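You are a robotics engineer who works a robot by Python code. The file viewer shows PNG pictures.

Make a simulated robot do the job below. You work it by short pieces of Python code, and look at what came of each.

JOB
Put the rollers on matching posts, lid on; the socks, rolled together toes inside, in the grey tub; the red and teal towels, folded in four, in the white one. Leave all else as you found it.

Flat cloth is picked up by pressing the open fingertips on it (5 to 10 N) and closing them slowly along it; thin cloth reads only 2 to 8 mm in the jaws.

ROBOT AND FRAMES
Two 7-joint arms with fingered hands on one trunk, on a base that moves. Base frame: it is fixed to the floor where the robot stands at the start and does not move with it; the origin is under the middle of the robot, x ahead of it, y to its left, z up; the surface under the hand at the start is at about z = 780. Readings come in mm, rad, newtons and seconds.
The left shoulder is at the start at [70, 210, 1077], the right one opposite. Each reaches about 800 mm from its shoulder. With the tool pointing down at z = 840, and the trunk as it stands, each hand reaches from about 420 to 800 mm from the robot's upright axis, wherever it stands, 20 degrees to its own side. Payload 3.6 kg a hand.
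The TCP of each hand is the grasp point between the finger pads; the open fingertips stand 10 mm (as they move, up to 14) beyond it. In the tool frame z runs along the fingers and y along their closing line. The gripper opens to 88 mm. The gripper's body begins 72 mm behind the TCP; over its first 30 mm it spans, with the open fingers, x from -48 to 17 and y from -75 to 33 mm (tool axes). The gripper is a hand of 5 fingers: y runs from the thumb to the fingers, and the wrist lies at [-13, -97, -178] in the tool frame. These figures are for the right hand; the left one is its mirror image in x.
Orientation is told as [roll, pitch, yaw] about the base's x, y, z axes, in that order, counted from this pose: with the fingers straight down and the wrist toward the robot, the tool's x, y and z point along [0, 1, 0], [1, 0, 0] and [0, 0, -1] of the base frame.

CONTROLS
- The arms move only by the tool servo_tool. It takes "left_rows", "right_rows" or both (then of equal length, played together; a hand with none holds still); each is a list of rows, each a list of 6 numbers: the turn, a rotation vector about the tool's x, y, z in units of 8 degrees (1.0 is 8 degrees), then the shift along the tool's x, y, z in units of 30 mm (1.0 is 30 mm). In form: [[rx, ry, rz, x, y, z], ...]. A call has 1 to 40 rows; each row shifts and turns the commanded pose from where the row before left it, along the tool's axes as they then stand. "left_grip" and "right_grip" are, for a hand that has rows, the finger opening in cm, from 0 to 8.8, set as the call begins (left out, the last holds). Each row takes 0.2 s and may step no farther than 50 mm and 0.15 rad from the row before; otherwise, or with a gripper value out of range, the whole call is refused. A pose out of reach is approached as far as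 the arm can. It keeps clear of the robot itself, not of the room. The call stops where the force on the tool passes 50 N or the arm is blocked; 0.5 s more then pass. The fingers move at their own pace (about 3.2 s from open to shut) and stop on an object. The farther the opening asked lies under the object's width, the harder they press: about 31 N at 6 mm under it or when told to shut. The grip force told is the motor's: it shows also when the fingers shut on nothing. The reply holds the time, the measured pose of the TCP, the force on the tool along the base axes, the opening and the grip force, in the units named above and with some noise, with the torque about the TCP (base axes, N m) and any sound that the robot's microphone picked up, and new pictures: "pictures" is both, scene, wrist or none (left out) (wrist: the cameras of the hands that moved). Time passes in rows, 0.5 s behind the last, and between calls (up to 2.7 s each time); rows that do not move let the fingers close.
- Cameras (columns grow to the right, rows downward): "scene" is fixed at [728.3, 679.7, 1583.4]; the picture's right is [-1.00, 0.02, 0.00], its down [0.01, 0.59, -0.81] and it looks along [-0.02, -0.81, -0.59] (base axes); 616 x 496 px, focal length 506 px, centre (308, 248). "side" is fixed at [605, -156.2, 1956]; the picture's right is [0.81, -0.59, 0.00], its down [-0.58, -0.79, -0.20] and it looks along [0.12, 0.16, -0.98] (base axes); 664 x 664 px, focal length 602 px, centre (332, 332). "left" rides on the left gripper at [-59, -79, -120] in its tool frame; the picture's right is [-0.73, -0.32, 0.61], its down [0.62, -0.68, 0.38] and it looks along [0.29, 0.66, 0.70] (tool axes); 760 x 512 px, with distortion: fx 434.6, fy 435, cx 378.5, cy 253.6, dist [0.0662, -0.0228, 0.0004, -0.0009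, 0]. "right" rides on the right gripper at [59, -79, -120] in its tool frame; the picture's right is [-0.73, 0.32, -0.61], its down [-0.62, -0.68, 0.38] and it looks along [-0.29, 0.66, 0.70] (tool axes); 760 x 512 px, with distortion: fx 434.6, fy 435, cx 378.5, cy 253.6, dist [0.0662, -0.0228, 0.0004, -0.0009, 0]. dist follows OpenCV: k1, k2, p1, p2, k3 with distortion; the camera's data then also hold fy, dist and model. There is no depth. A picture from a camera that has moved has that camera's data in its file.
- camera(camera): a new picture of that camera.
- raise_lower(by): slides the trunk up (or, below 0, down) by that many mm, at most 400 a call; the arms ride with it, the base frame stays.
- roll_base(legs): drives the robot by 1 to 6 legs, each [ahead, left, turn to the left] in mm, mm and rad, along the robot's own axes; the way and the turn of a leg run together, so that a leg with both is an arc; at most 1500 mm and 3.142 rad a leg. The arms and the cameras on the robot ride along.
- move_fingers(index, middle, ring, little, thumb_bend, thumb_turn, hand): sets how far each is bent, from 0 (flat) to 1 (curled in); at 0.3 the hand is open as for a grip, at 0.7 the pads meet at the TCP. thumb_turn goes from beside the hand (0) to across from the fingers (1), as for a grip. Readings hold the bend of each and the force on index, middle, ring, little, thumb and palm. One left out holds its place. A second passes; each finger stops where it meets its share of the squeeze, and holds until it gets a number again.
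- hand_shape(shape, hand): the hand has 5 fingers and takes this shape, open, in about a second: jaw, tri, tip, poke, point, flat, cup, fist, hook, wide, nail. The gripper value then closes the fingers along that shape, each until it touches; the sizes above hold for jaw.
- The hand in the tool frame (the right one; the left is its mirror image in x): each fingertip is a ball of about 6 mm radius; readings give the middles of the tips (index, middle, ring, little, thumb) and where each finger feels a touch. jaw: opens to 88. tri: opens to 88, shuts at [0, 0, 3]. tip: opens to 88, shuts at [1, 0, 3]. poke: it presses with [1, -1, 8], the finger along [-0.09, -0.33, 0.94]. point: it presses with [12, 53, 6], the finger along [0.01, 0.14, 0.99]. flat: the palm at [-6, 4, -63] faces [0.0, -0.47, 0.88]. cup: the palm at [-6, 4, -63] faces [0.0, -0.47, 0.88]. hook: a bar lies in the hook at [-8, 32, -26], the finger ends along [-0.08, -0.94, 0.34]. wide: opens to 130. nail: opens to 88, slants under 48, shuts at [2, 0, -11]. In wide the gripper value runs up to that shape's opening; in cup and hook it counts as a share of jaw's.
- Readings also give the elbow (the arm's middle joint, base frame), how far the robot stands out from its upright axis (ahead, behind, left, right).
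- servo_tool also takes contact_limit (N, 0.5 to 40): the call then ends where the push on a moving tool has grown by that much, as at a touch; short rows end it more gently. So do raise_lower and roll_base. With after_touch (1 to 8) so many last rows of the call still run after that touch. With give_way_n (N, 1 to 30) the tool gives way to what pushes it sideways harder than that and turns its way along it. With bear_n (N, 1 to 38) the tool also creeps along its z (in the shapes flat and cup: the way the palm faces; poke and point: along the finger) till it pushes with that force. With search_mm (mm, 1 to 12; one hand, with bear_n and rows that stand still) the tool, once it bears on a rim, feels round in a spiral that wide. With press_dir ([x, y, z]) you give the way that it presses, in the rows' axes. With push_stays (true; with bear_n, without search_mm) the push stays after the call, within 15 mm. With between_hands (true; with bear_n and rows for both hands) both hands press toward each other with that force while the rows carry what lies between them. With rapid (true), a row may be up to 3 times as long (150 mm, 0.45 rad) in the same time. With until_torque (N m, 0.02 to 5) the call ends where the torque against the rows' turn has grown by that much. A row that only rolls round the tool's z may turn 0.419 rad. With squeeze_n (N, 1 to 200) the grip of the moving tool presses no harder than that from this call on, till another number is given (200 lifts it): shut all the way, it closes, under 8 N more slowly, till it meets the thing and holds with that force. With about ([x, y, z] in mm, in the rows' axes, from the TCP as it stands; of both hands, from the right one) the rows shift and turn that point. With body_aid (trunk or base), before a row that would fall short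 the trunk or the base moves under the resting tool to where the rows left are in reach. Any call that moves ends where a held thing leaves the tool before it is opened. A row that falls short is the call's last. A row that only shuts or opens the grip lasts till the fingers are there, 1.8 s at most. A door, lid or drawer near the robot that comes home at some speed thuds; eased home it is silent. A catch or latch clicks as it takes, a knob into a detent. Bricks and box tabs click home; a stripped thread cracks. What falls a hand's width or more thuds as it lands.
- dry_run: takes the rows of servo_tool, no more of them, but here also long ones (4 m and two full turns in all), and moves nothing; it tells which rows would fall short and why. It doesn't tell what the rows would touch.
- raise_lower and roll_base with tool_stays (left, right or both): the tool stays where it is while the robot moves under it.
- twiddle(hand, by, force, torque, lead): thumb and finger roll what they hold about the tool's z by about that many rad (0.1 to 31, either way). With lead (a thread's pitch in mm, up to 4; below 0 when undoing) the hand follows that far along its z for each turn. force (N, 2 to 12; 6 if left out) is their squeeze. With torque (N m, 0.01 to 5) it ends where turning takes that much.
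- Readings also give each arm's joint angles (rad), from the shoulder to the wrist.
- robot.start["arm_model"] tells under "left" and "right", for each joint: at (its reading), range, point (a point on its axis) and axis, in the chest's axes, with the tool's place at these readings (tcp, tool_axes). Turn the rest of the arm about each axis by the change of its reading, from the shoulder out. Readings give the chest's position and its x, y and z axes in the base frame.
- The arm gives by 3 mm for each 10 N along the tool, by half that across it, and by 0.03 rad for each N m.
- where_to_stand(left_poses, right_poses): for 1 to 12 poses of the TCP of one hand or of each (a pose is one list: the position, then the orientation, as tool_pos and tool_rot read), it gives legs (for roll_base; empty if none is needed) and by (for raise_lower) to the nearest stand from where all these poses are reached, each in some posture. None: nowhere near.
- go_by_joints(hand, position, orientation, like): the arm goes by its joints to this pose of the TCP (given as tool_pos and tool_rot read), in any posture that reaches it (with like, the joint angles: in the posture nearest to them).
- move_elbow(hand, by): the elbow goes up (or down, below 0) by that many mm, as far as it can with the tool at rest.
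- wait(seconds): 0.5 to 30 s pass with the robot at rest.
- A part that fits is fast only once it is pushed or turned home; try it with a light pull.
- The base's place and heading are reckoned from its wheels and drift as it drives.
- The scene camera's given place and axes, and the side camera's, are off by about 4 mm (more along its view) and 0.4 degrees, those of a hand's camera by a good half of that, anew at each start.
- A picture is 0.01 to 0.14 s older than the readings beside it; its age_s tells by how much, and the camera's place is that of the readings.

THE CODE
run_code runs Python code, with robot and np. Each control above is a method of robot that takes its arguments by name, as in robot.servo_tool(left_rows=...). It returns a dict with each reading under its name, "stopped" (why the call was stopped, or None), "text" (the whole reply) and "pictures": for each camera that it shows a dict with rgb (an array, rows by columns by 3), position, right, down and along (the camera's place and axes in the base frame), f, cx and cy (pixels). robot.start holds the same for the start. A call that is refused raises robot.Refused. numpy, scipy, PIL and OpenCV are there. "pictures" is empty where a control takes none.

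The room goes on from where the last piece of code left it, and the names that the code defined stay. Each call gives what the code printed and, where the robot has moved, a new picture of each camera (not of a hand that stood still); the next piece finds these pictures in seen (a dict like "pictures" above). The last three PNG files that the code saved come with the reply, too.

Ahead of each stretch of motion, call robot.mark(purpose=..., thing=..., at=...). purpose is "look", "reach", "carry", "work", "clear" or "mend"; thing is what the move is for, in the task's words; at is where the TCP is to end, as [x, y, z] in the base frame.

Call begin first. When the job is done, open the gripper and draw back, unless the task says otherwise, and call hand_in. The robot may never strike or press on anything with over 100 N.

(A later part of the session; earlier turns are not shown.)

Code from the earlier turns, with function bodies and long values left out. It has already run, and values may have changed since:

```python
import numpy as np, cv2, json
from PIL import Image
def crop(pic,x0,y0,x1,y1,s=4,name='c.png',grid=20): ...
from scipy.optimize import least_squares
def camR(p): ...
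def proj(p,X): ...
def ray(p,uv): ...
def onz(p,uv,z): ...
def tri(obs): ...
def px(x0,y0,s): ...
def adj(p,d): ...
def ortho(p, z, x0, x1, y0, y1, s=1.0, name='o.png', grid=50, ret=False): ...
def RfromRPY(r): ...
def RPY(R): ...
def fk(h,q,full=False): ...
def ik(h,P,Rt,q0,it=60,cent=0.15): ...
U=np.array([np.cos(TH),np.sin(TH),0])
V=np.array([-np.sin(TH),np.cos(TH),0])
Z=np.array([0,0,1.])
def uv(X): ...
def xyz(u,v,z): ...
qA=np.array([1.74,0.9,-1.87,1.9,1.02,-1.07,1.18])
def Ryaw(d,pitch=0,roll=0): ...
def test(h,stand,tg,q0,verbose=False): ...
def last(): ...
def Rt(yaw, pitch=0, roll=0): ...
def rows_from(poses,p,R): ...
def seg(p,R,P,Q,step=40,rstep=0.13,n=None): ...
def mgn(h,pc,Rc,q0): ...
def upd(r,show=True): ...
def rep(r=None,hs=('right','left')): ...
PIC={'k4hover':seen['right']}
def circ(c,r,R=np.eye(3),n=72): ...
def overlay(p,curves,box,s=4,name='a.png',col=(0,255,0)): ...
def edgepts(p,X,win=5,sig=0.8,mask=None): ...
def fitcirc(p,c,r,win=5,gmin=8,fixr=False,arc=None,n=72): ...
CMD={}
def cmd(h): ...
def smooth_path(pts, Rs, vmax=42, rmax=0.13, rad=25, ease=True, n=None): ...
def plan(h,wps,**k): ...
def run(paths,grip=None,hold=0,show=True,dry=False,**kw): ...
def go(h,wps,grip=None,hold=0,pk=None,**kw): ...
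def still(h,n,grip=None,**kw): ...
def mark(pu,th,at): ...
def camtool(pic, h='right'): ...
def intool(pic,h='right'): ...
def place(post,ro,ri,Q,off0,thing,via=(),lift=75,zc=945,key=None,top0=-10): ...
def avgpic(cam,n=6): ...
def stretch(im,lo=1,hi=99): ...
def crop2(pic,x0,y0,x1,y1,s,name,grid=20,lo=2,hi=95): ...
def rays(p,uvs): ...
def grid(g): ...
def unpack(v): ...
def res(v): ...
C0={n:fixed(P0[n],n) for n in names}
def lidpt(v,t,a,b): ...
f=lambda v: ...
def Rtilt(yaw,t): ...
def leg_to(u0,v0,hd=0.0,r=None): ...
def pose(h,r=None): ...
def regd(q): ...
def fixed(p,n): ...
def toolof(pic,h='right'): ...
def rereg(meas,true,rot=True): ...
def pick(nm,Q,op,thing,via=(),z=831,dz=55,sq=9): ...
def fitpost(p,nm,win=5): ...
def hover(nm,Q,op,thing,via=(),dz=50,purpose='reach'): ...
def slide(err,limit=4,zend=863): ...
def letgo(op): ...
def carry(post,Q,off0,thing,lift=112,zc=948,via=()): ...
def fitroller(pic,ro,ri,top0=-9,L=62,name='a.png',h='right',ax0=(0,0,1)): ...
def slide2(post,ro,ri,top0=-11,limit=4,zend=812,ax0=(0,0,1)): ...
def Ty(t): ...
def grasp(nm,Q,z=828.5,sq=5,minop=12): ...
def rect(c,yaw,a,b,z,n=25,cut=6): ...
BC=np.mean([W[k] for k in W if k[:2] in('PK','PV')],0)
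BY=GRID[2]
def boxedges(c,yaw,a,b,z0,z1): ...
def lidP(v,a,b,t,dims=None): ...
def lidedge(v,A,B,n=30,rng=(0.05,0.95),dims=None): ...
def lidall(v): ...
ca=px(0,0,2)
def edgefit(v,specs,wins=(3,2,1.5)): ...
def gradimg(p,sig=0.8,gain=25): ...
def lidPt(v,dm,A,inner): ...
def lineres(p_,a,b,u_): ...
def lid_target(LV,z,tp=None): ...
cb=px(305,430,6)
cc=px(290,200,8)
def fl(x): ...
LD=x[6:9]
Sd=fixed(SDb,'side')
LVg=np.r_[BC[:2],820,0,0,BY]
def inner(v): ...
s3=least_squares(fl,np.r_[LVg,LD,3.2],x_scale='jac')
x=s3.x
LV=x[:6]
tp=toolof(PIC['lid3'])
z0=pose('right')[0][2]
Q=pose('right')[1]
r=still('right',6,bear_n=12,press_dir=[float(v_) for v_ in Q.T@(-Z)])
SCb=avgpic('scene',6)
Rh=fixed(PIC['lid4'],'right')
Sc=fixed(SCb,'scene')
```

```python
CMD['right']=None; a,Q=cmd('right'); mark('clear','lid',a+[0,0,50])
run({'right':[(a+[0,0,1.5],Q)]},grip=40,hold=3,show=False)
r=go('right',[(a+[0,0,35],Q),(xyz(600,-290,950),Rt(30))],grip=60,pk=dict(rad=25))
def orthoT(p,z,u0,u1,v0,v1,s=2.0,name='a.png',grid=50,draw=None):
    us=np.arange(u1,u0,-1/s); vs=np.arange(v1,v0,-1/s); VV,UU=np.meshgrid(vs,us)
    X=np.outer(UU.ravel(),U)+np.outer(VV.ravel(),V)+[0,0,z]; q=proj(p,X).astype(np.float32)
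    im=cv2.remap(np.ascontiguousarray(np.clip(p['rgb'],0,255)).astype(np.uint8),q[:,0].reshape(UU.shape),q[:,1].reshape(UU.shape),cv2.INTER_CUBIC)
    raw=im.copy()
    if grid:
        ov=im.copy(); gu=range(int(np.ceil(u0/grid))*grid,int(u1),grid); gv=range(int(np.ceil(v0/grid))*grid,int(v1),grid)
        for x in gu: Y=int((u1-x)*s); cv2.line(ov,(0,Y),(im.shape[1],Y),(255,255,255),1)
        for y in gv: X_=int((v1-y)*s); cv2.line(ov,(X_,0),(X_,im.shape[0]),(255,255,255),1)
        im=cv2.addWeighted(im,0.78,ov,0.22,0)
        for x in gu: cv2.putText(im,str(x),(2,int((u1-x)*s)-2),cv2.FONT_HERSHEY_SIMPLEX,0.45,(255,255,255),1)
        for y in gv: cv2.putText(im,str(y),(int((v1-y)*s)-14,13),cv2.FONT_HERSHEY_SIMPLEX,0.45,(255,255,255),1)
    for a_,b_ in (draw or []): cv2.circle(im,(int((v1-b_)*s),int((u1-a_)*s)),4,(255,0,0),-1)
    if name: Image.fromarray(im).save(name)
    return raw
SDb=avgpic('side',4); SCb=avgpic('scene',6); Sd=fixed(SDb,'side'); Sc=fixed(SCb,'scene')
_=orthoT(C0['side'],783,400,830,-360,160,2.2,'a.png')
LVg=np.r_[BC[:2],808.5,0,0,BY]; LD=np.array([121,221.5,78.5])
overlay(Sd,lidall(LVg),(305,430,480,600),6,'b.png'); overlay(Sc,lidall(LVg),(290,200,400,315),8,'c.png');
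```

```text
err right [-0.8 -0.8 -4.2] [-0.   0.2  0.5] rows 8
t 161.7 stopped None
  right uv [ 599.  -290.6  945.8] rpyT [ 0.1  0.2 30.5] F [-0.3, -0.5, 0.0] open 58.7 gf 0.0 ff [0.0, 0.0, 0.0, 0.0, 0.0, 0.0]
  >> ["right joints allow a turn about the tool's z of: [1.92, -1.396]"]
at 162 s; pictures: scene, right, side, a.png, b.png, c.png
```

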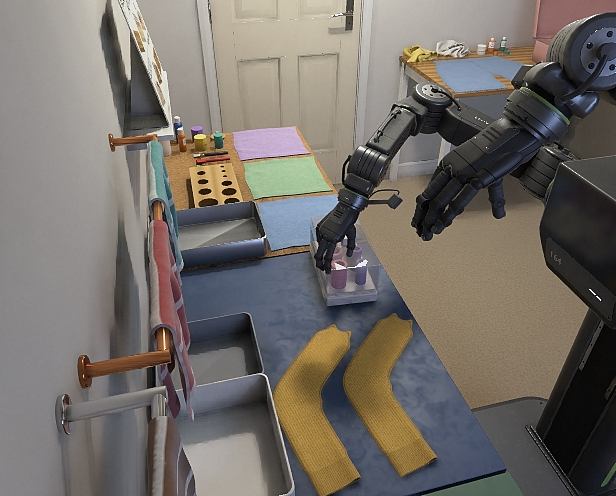

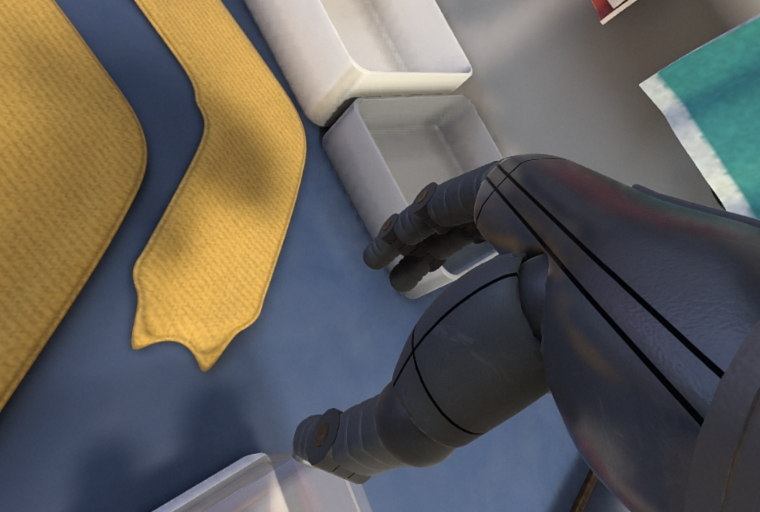

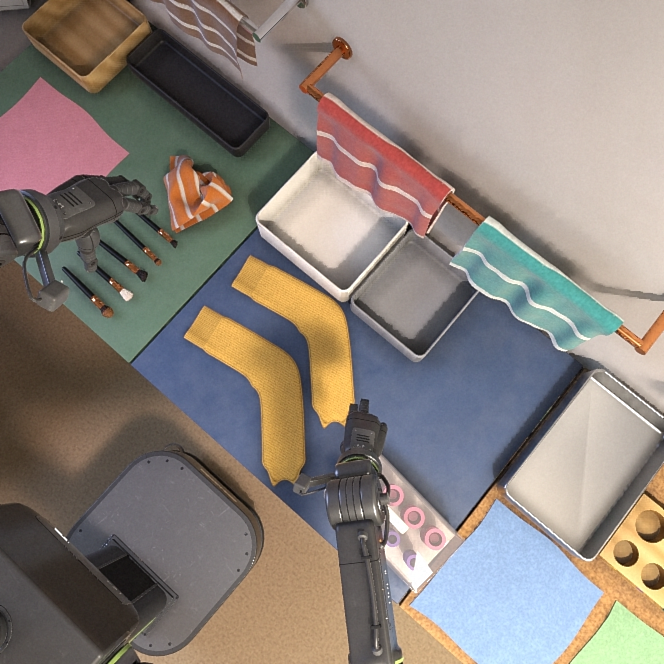

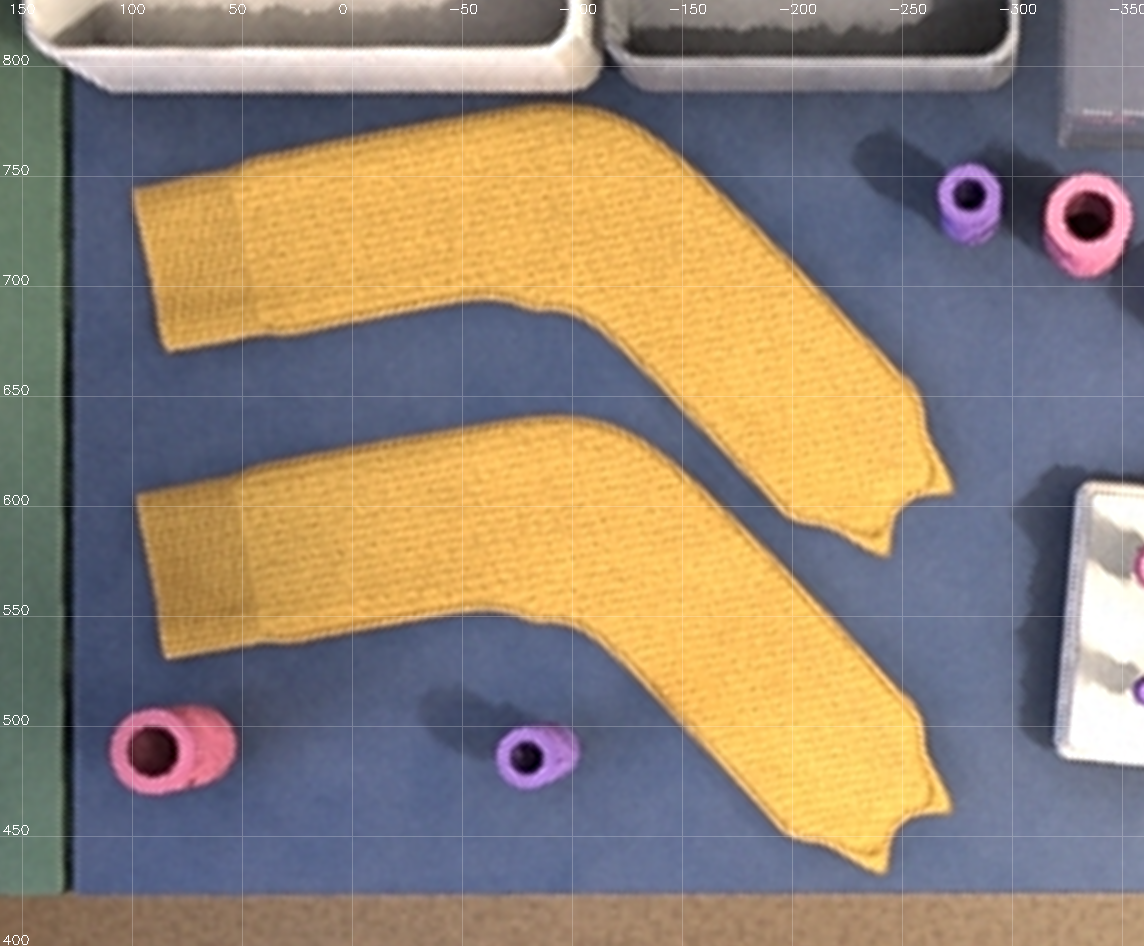

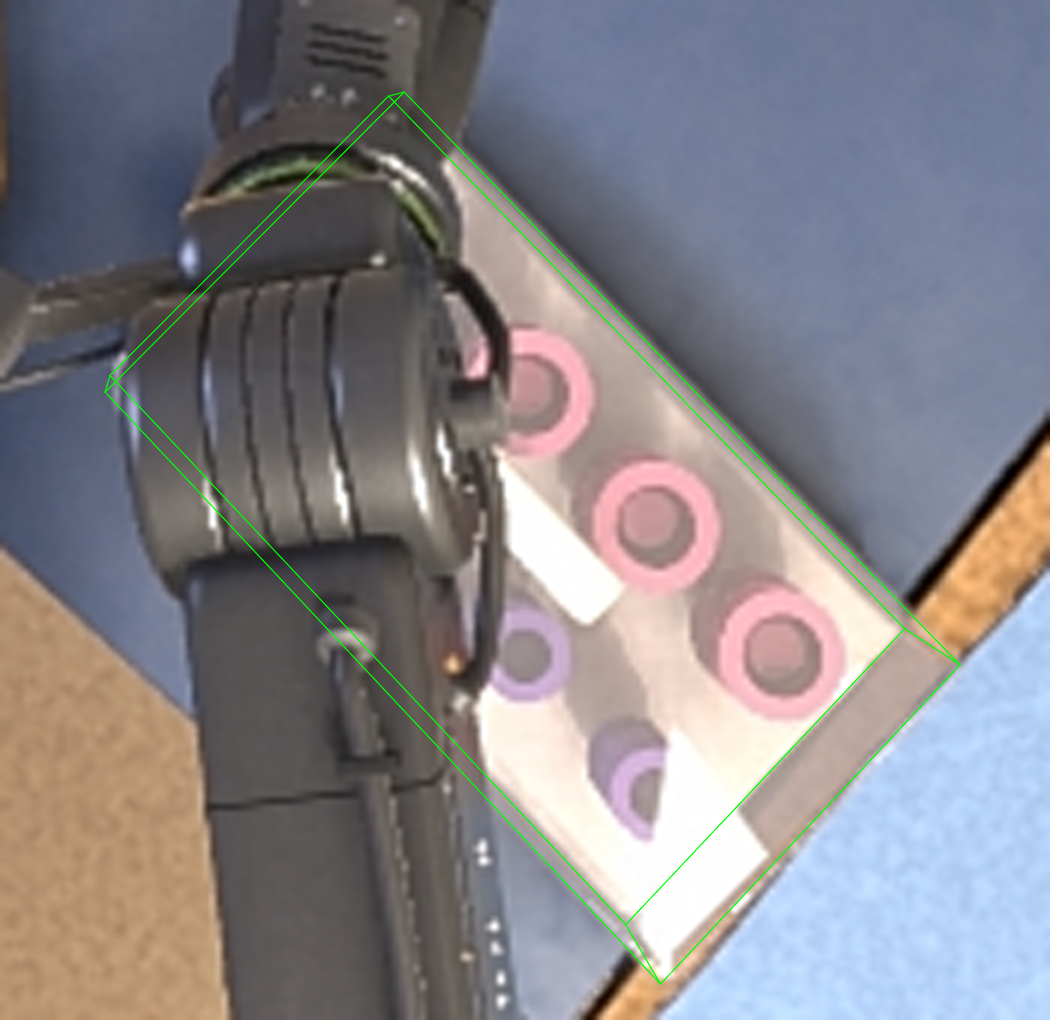

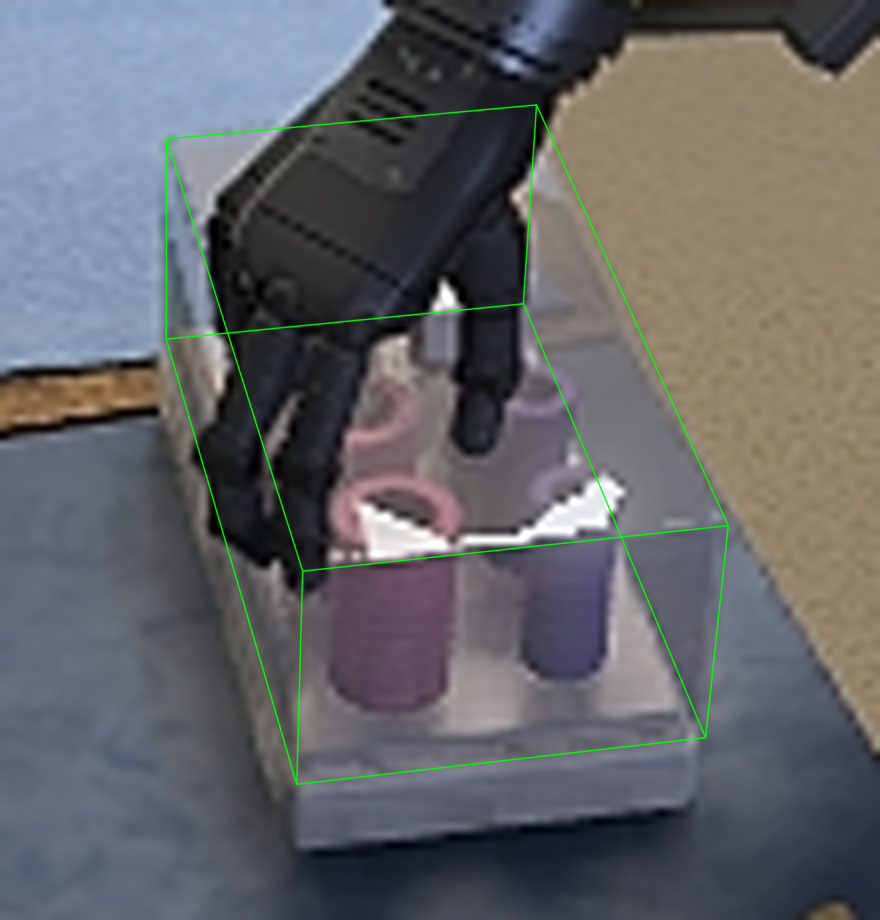

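```python
PIC['lid5']=avgpic('right',6); Rh=fixed(PIC['lid5'],'right')
E=[]
for z in (808.5,814.5): E+=[lidedge(np.r_[BC[:2],z,0,0,BY],(1,1,1),(-1,1,1),rng=(0,1)),lidedge(np.r_[BC[:2],z,0,0,BY],(1,1,1),(1,-1,1),rng=(0,0.5))]
overlay(Rh|{'rgb':stretch(Rh['rgb'],3,97)},E+[lidedge(LVg,(1,1,0),(1,1,1),rng=(0,1))],(130,420,390,512),4,'a.png')
crop2(Rh,130,420,390,512,4,'b.png',20,2,99)
crop2(SCb,315,255,390,312,13,'c.png',10,2,97)
```

```text
at 162 s; pictures: a.png, b.png, c.png
```

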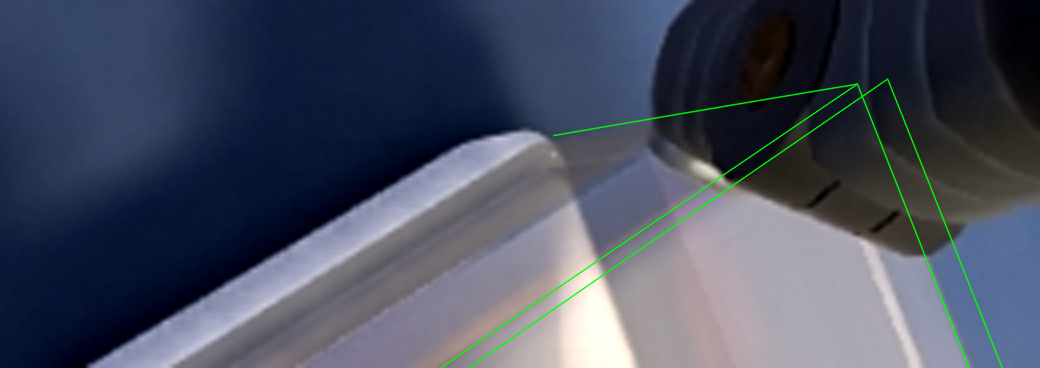

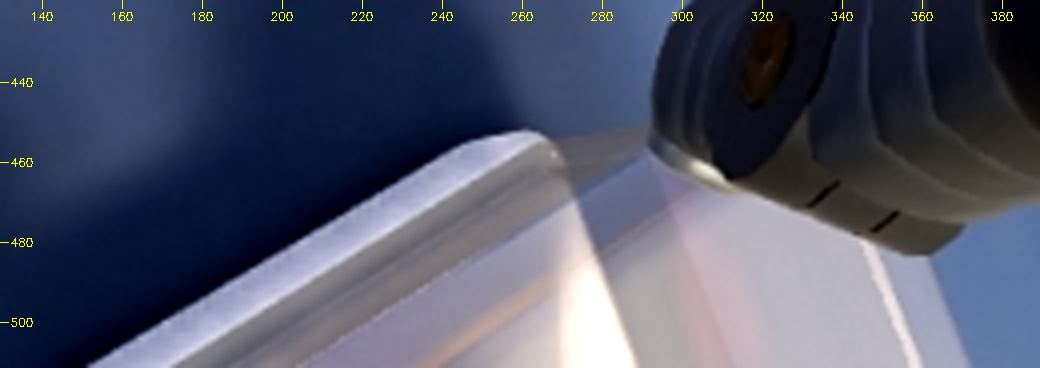

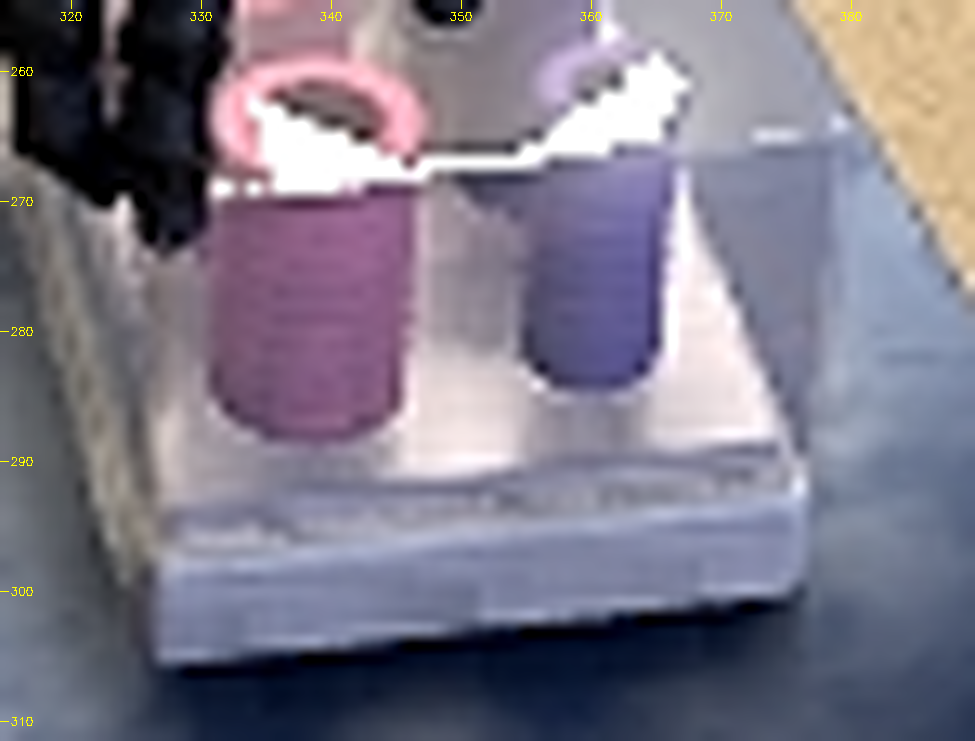

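```python
qL=np.array([1.74,0.9,-1.87,1.9,1.02,-1.07,1.18])
print(last()['left_joint angles'],last()['right_joint angles'],last()['chest position'])
def Rp(yaw,pitch=0): return Ryaw(yaw,pitch)
print(Rp(0,30)[:,2])
tgL=[('Bcuff',(709,78,790),Rp(-81)),('Bcuff60',(709,78,790),Rp(-60)),('Bup',(690,78,870),Rp(-81)),('Acuff',(568,78,795),Rp(-81))]
tgR=[('Btoe',(610,-240,790),Rp(46)),('Atoe',(468,-240,790),Rp(46)),('Atoe-35',(468,-240,790),Rp(46,-35)),('f1+35',(540,-165,815),Rp(46,35)),('h-35',(560,-140,800),Rp(60,-35)),('h+35',(595,-80,820),Rp(75,35)),('l-35',(585,-20,810),Rp(97,-35)),('l+35',(572,70,820),Rp(97,35)),('flat',(560,200,780),Rp(97,-28))]
for st in [(50,-93,0,1077),(50,-93,0,1010),(80,-93,0,1077)]:
    print(st,[(a,float(b),float(c)) for a,b,c in test('left',st,tgL,qL)]); print('   ',[(a,float(b),float(c)) for a,b,c in test('right',st,tgR,qA)])
ps=plan('left',[(xyz(640,78,1000),Rt(-45)),(xyz(709,78,840),Rt(-75)),(xyz(709,78,790),Rt(-75))],rad=60); print(len(ps)); print(run({'left':ps},dry=True))
```

```text
[2.813, 0.391, -2.381, 1.243, 2.29, -1.309, 0.52] [2.032, 0.958, -2.0, 1.864, 1.567, -0.848, 0.407] [79.8, -83.8, 1074.4]
[-0.5   0.   -0.87]
(50, -93, 0, 1077) [('Bcuff', 0.08, 0.2), ('Bcuff60', 0.48, 0.87), ('Bup', 0.17, 0.8), ('Acuff', 0.52, 1.58)]
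    [('Btoe', 0.76, 1.65), ('Atoe', 0.27, 2.24), ('Atoe-35', 0.28, 2.23), ('f1+35', 0.26, 1.52), ('h-35', 0.67, 1.84), ('h+35', 0.16, 0.99), ('l-35', 0.37, 1.08), ('l+35', -188.0, 0.05), ('flat', -142.0, 0.05)]
(50, -93, 0, 1010) [('Bcuff', 0.09, 0.52), ('Bcuff60', 0.41, 0.96), ('Bup', 0.08, 0.8), ('Acuff', 0.42, 1.63)]
    [('Btoe', 0.64, 1.71), ('Atoe', 0.2, 2.31), ('Atoe-35', 0.14, 2.38), ('f1+35', 0.21, 1.54), ('h-35', 0.55, 1.96), ('h+35', 0.1, 1.02), ('l-35', 0.35, 1.22), ('l+35', -153.0, 0.23), ('flat', -13.0, 0.49)]
(80, -93, 0, 1077) [('Bcuff', 0.27, 0.82), ('Bcuff60', 0.56, 1.12), ('Bup', 0.25, 1.08), ('Acuff', 0.57, 1.72)]
    [('Btoe', 0.72, 1.79), ('Atoe', 0.16, 2.35), ('Atoe-35', 0.2, 2.32), ('f1+35', 0.28, 1.67), ('h-35', 0.55, 1.96), ('h+35', 0.2, 1.2), ('l-35', 0.34, 1.28), ('l+35', -51.0, 0.59), ('flat', 0.04, 0.6)]
14
every row is in reach
left fingertips at the last pose, as now bent (base frame): [[694.0, 194.0, 789.0], [707.0, 199.0, 788.0], [720.0, 206.0, 791.0], [730.0, 214.0, 807.0], [652.0, 283.0, 790.0]]
at 162 s; pictures: scene, side
```

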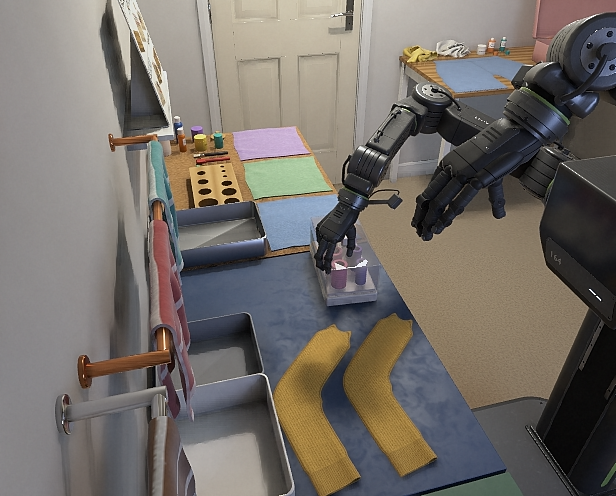

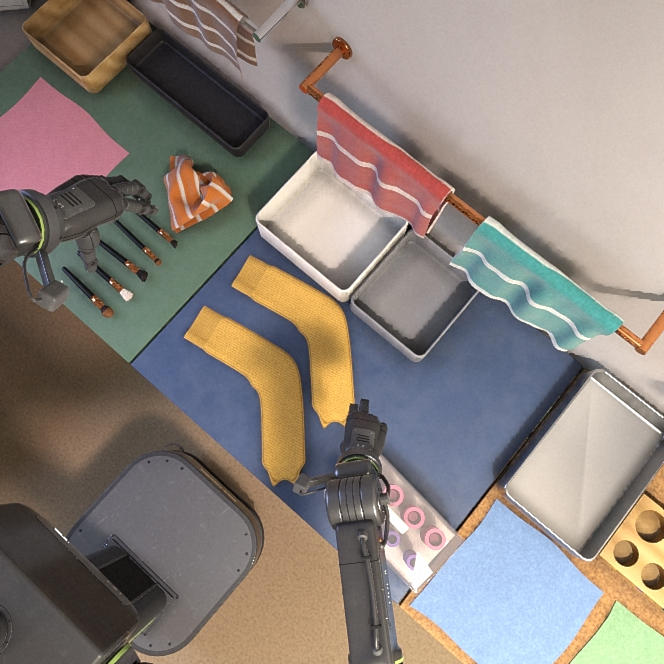

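```python
def sync(pl,n=None):
    # plan several hands with the same number of rows
    n=n or max(len(plan(h,w,**k)) for h,(w,k) in pl.items())
    return {h:plan(h,w,**dict(k,n=n)) for h,(w,k) in pl.items()}
def ex(yaw): return np.array([-np.sin(np.radians(yaw)),np.cos(np.radians(yaw)),0])
def ey(yaw): return np.array([np.cos(np.radians(yaw)),np.sin(np.radians(yaw)),0])
def T(p): return xyz(*p)
pR=np.array([600,-250,0])+15*ey(45)+4*ex(45); pL=np.array([708,92,0])+34*ey(-81)-6*ex(-81); print(pR,pL)
mark('reach','far sock, toe and cuff',T(pR+[0,0,792]))
r=upd(robot.hand_shape(shape='jaw',hand='right'),show=False); CMD.clear()
QL=Rt(-76); QR=Rt(45)
ps=sync({'left':([(xyz(640,70,1000),Rt(-45)),(T(pL+[0,0,850]),QL),(T(pL+[0,0,806]),QL)],dict(rad=60)),'right':([(T(pR+[0,0,870]),QR),(T(pR+[0,0,806]),QR)],dict(rad=30))})
print(run(dict(ps),dry=True))
r=run(ps,grip={'left':44,'right':50},hold=1,squeeze_n=7.5)
```

```text
[ 607.78 -236.56    0.  ] [707.39  57.48   0.  ]
every row is in reach
left fingertips at the last pose, as now bent (base frame): [[697.0, 173.0, 805.0], [710.0, 178.0, 804.0], [722.0, 185.0, 807.0], [733.0, 192.0, 823.0], [656.0, 263.0, 806.0]]
right fingertips at the last pose, as now bent (base frame): [[671.0, -46.0, 803.0], [683.0, -54.0, 802.0], [695.0, -60.0, 805.0], [705.0, -70.0, 820.0], [623.0, -133.0, 805.0]]
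  err left [-1.  -0.1  0.5] [ 0.1 -0.1  0.2] rows 15
  err right [-0.4  0.  -0.1] [-0.2  0.2 -0.3] rows 15
t 167.2 stopped None
  left uv [706.4  57.6 806.5] rpyT [  0.1   0.  -75.8] F [-0.3, 0.4, 0.5] open 43.6 gf 0.0 ff [0.0, 0.1, 0.0, 0.1, 0.0, 0.0]
  right uv [ 607.4 -236.5  805.9] rpyT [ 0.   0.3 44.7] F [-0.3, -0.2, 0.2] open 49.5 gf 0.0 ff [0.0, 0.1, 0.0, 0.0, 0.1, 0.0]
  >> ["left joints allow a turn about the tool's z of: [0.175, -0.698]", "right joints allow a turn about the tool's z of: [0.0, 0.0]"]
at 167 s; pictures: scene, right, left, side
```

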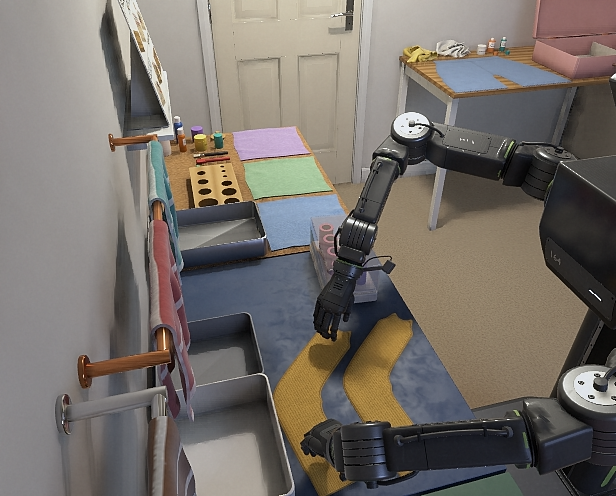

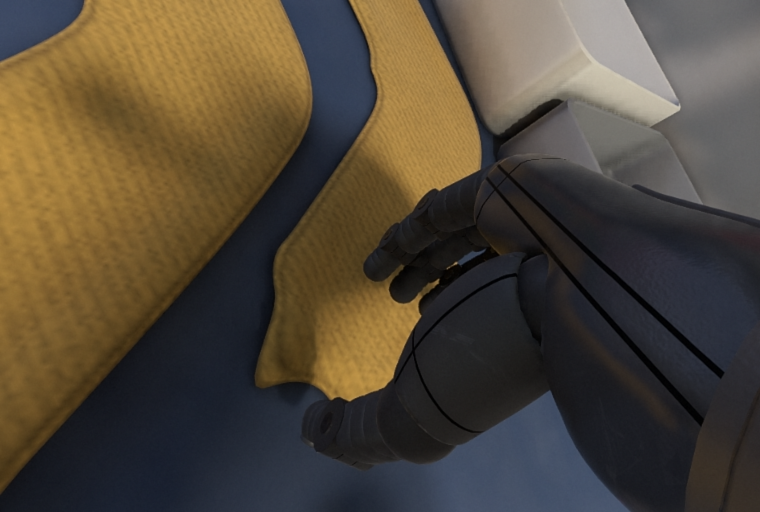

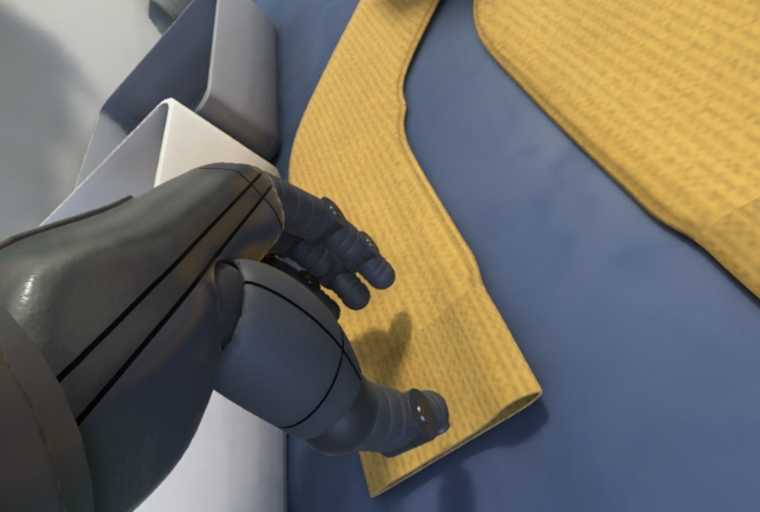

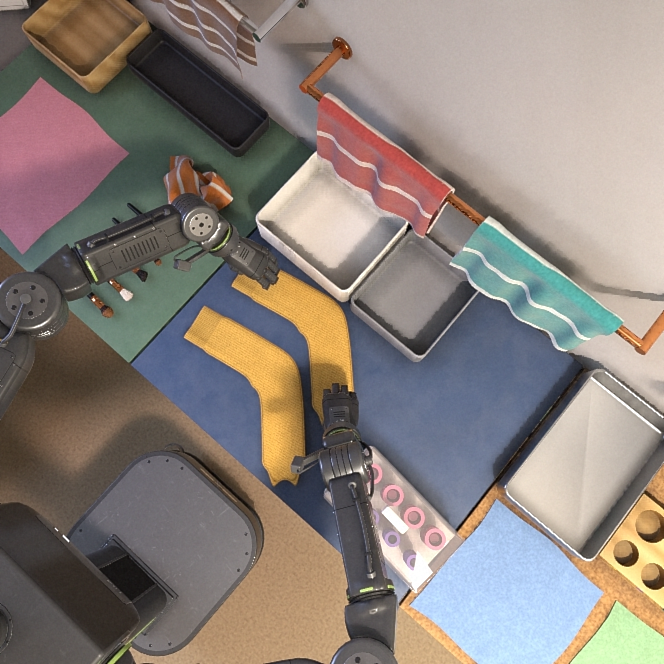

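```python
print(last()['right_joint angles'],last()['left_joint angles'])
def both_still(n,grip=None,**kw): return run({h:[cmd(h)]*n for h in ('left','right')},grip,**kw)
r=both_still(7,bear_n=6)
r=both_still(10,grip=0,bear_n=6,squeeze_n=7.5)
print(r['left_fingertips'],r['right_fingertips'])
```

```text
[1.723, 0.782, -2.063, 1.731, 1.461, -0.543, 0.243] [1.496, 0.435, -1.789, 0.75, 2.332, -1.059, -1.246]
  err left [ -1.1  -0.2 -13.3] [ 0.1 -0.1  0.2] rows 7
  err right [ -0.6  -0.3 -14.6] [-0.2  0.1 -0.3] rows 7
t 169.0 stopped None
  left uv [706.3  57.5 792.7] rpyT [  0.1   0.  -75.8] F [-0.4, 0.3, 0.7] open 43.6 gf 0.1 ff [0.1, 0.1, 0.0, 0.0, 0.0, 0.0]
  right uv [ 607.1 -236.7  791.4] rpyT [ 0.   0.2 44.7] F [0.1, 0.2, 2.0] open 49.5 gf 0.1 ff [0.0, 0.1, 0.0, 0.0, 0.1, 0.1]
  >> ["left joints allow a turn about the tool's z of: [0.175, -0.698]", "right joints allow a turn about the tool's z of: [0.0, 0.0]"]
  err left [-0.5 -0.5 -0.2] [-0.  -0.2  0. ] rows 10
  err right [-0.4  1.2  0. ] [ 0.2 -0.1  0.2] rows 10
t 173.3 stopped None
  left uv [705.7  57.2 792.5] rpyT [  0.2  -0.1 -75.8] F [-0.4, -1.9, 5.8] open 0.0 gf 7.7 ff [0.0, 0.0, 0.1, 0.0, 0.1, 0.1]
  right uv [ 607.  -235.4  791.4] rpyT [ 0.   0.  44.8] F [-1.1, 2.5, 6.1] open 0.0 gf 7.3 ff [0.0, 0.1, 0.0, 0.0, 0.0, 0.0]
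  >> ["left joints allow a turn about the tool's z of: [0.175, -0.698]", "right joints allow a turn about the tool's z of: [0.0, 0.0]"]
[[-7.1, 3.1, 4.5], [11.4, 1.9, 3.7], [23.0, -2.0, -0.5], [36.0, -0.3, -9.6], [0.9, -9.5, 3.7]] [[4.1, 3.5, 3.9], [-10.8, 5.5, 3.6], [-22.9, -0.2, 0.0], [-36.4, 0.7, -9.5], [-0.4, -8.5, 3.1]]
at 173 s; pictures: scene, right, left, side
```

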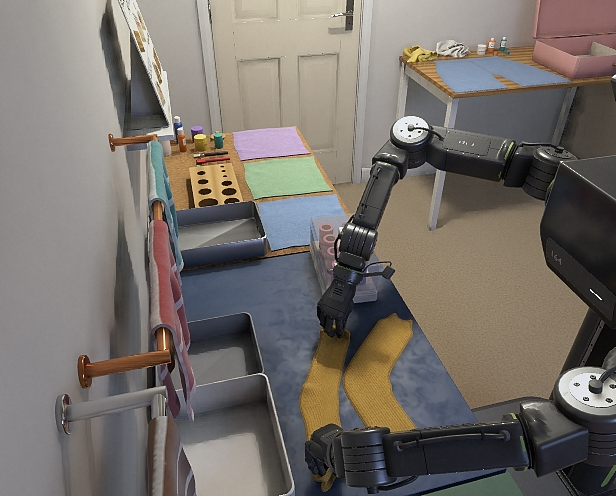

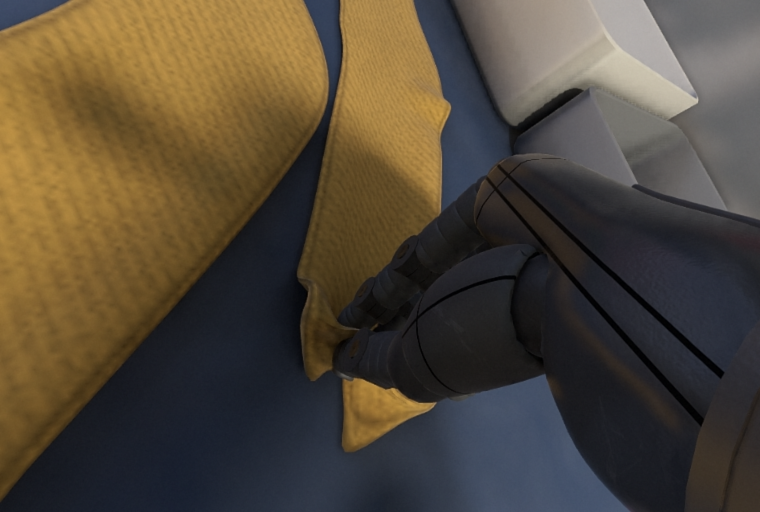

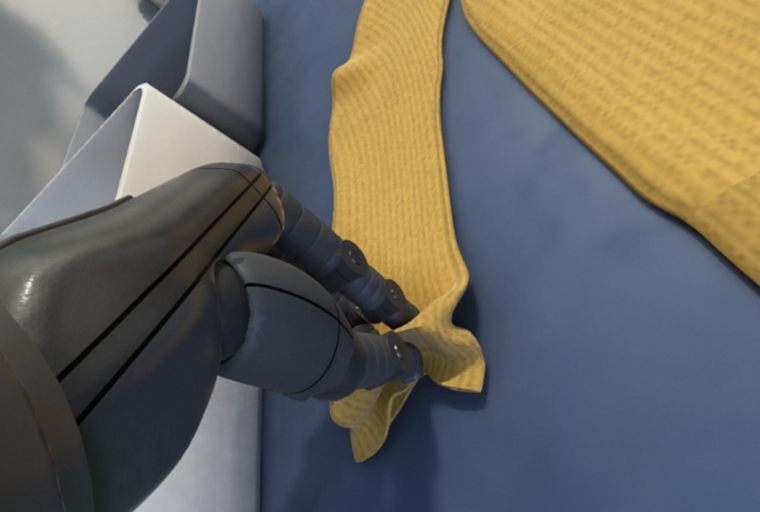

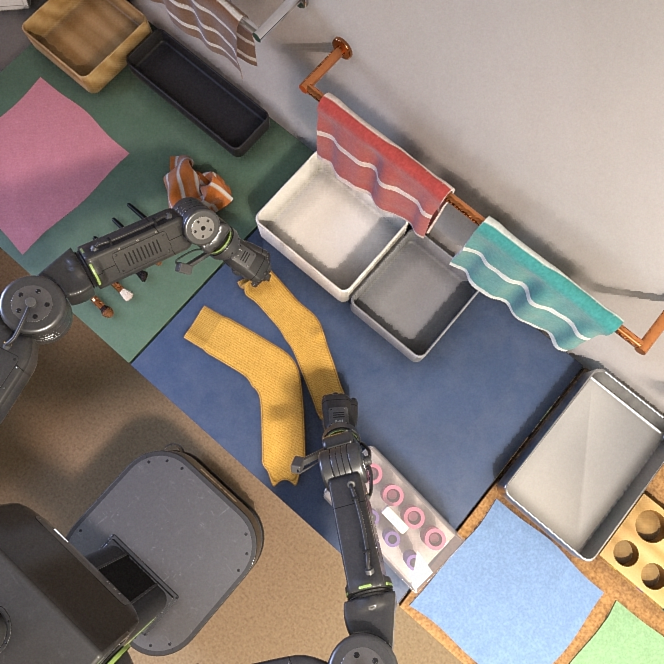

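```python
mark('carry','far sock onto the near one',xyz(485,-216,800))
ps=sync({'left':([(xyz(698,54,842),QL),(xyz(630,52,842),QL)],dict(rad=25,vmax=22)),'right':([(xyz(600,-231,842),QR),(xyz(535,-229,842),QR)],dict(rad=25,vmax=22))})
r=run(ps,hold=1)
def look(z=785,box=(400,830,-360,160),s=2.0,name='a.png',draw=None,n=2):
    global Sd,Sc
    Sd=fixed(avgpic('side',n),'side'); return orthoT(Sd,z,*box,s,name,draw=draw)
_=look(790)
```

```text
err left [-0.   1.2 -2.6] [-0.2  0.4 -0.2] rows 8
  err right [ 0.4 -0.4 -2.2] [-0.1  0.1 -0.2] rows 8
t 175.3 stopped None
  left uv [630.2  53.1 839.4] rpyT [ -0.4   0.  -76.2] F [0.0, -0.2, 0.0] open 0.0 gf 7.4 ff [0.1, 0.0, 0.1, 0.1, 0.1, 0.0]
  right uv [ 535.3 -229.5  839.8] rpyT [-0.   0.1 44.8] F [0.4, 0.5, -0.1] open 0.0 gf 6.9 ff [0.0, 0.0, 0.0, 0.1, 0.0, 0.1]
  >> ["left joints allow a turn about the tool's z of: [0.698, -0.524]", "right joints allow a turn about the tool's z of: [2.618, -1.92]"]
at 175 s; pictures: scene, right, left, side, a.png
```

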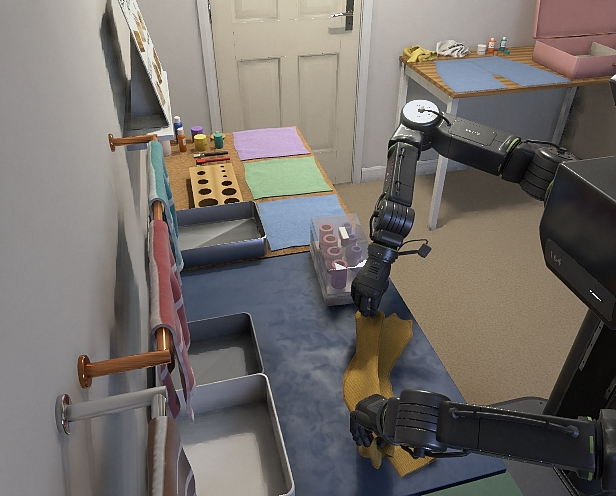

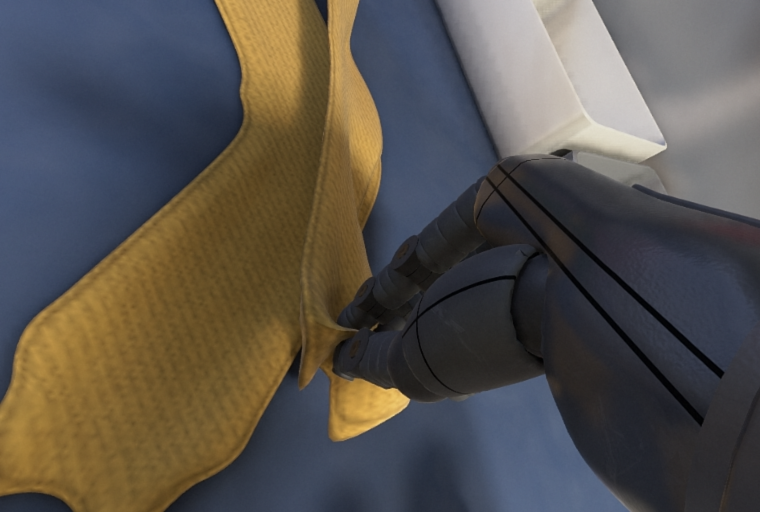

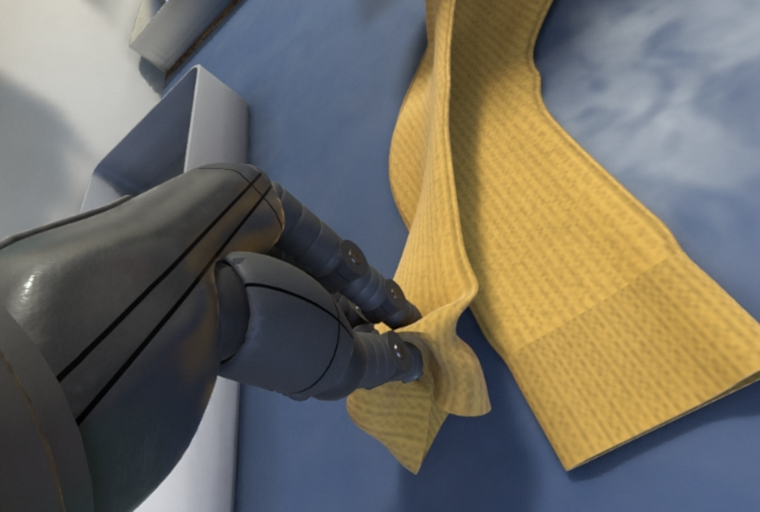

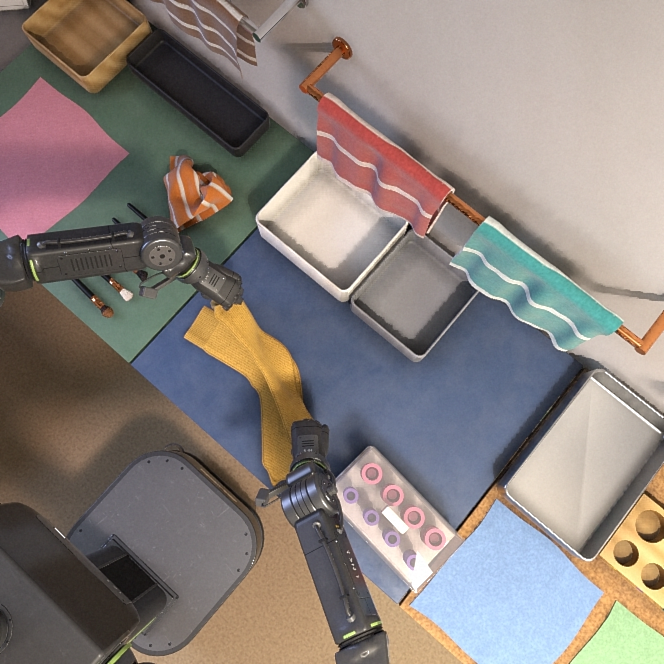

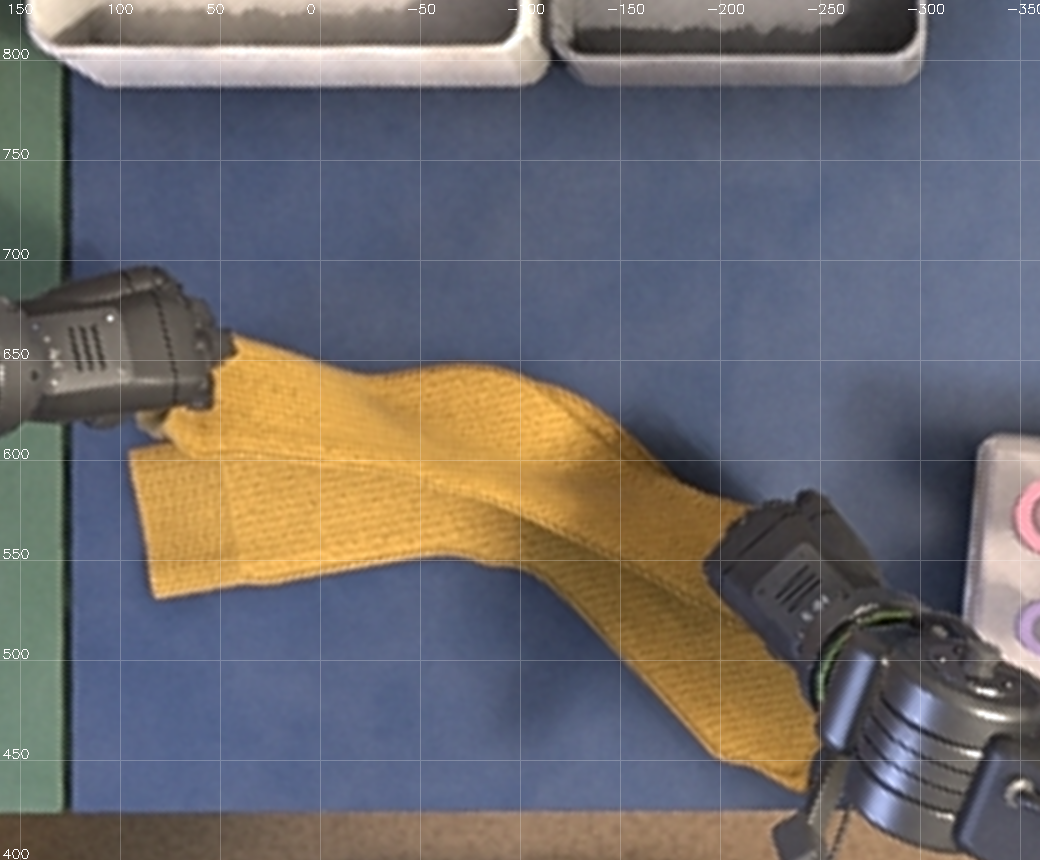

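```python
ps=sync({'left':([(xyz(596,43,830),Rt(-79)),(xyz(569,35,801),Rt(-81))],dict(rad=20,vmax=14)),'right':([(xyz(507,-224,830),QR),(xyz(483,-220,801),QR)],dict(rad=20,vmax=14))})
r=run(ps,hold=1)
_=look(788)
```

```text
err left [ 0.4  1.2 -2.6] [-0.2  0.4 -0.2] rows 8
  err right [ 0.3 -1.  -2.3] [-0.1  0.1 -0.2] rows 8
t 178.0 stopped None
  left uv [569.7  36.1 798.4] rpyT [ -0.4   0.  -81.2] F [0.2, 0.3, 0.5] open 0.0 gf 7.1 ff [0.0, 0.0, 0.1, 0.0, 0.0, 0.0]
  right uv [ 483.  -221.1  798.7] rpyT [-0.   0.1 44.8] F [0.0, 0.6, 0.1] open 0.0 gf 7.3 ff [0.0, 0.0, 0.0, 0.1, 0.1, 0.0]
  >> ["left joints allow a turn about the tool's z of: [1.047, -0.349]", "right joints allow a turn about the tool's z of: [2.443, -0.175]"]
at 178 s; pictures: scene, right, left, side, a.png
```

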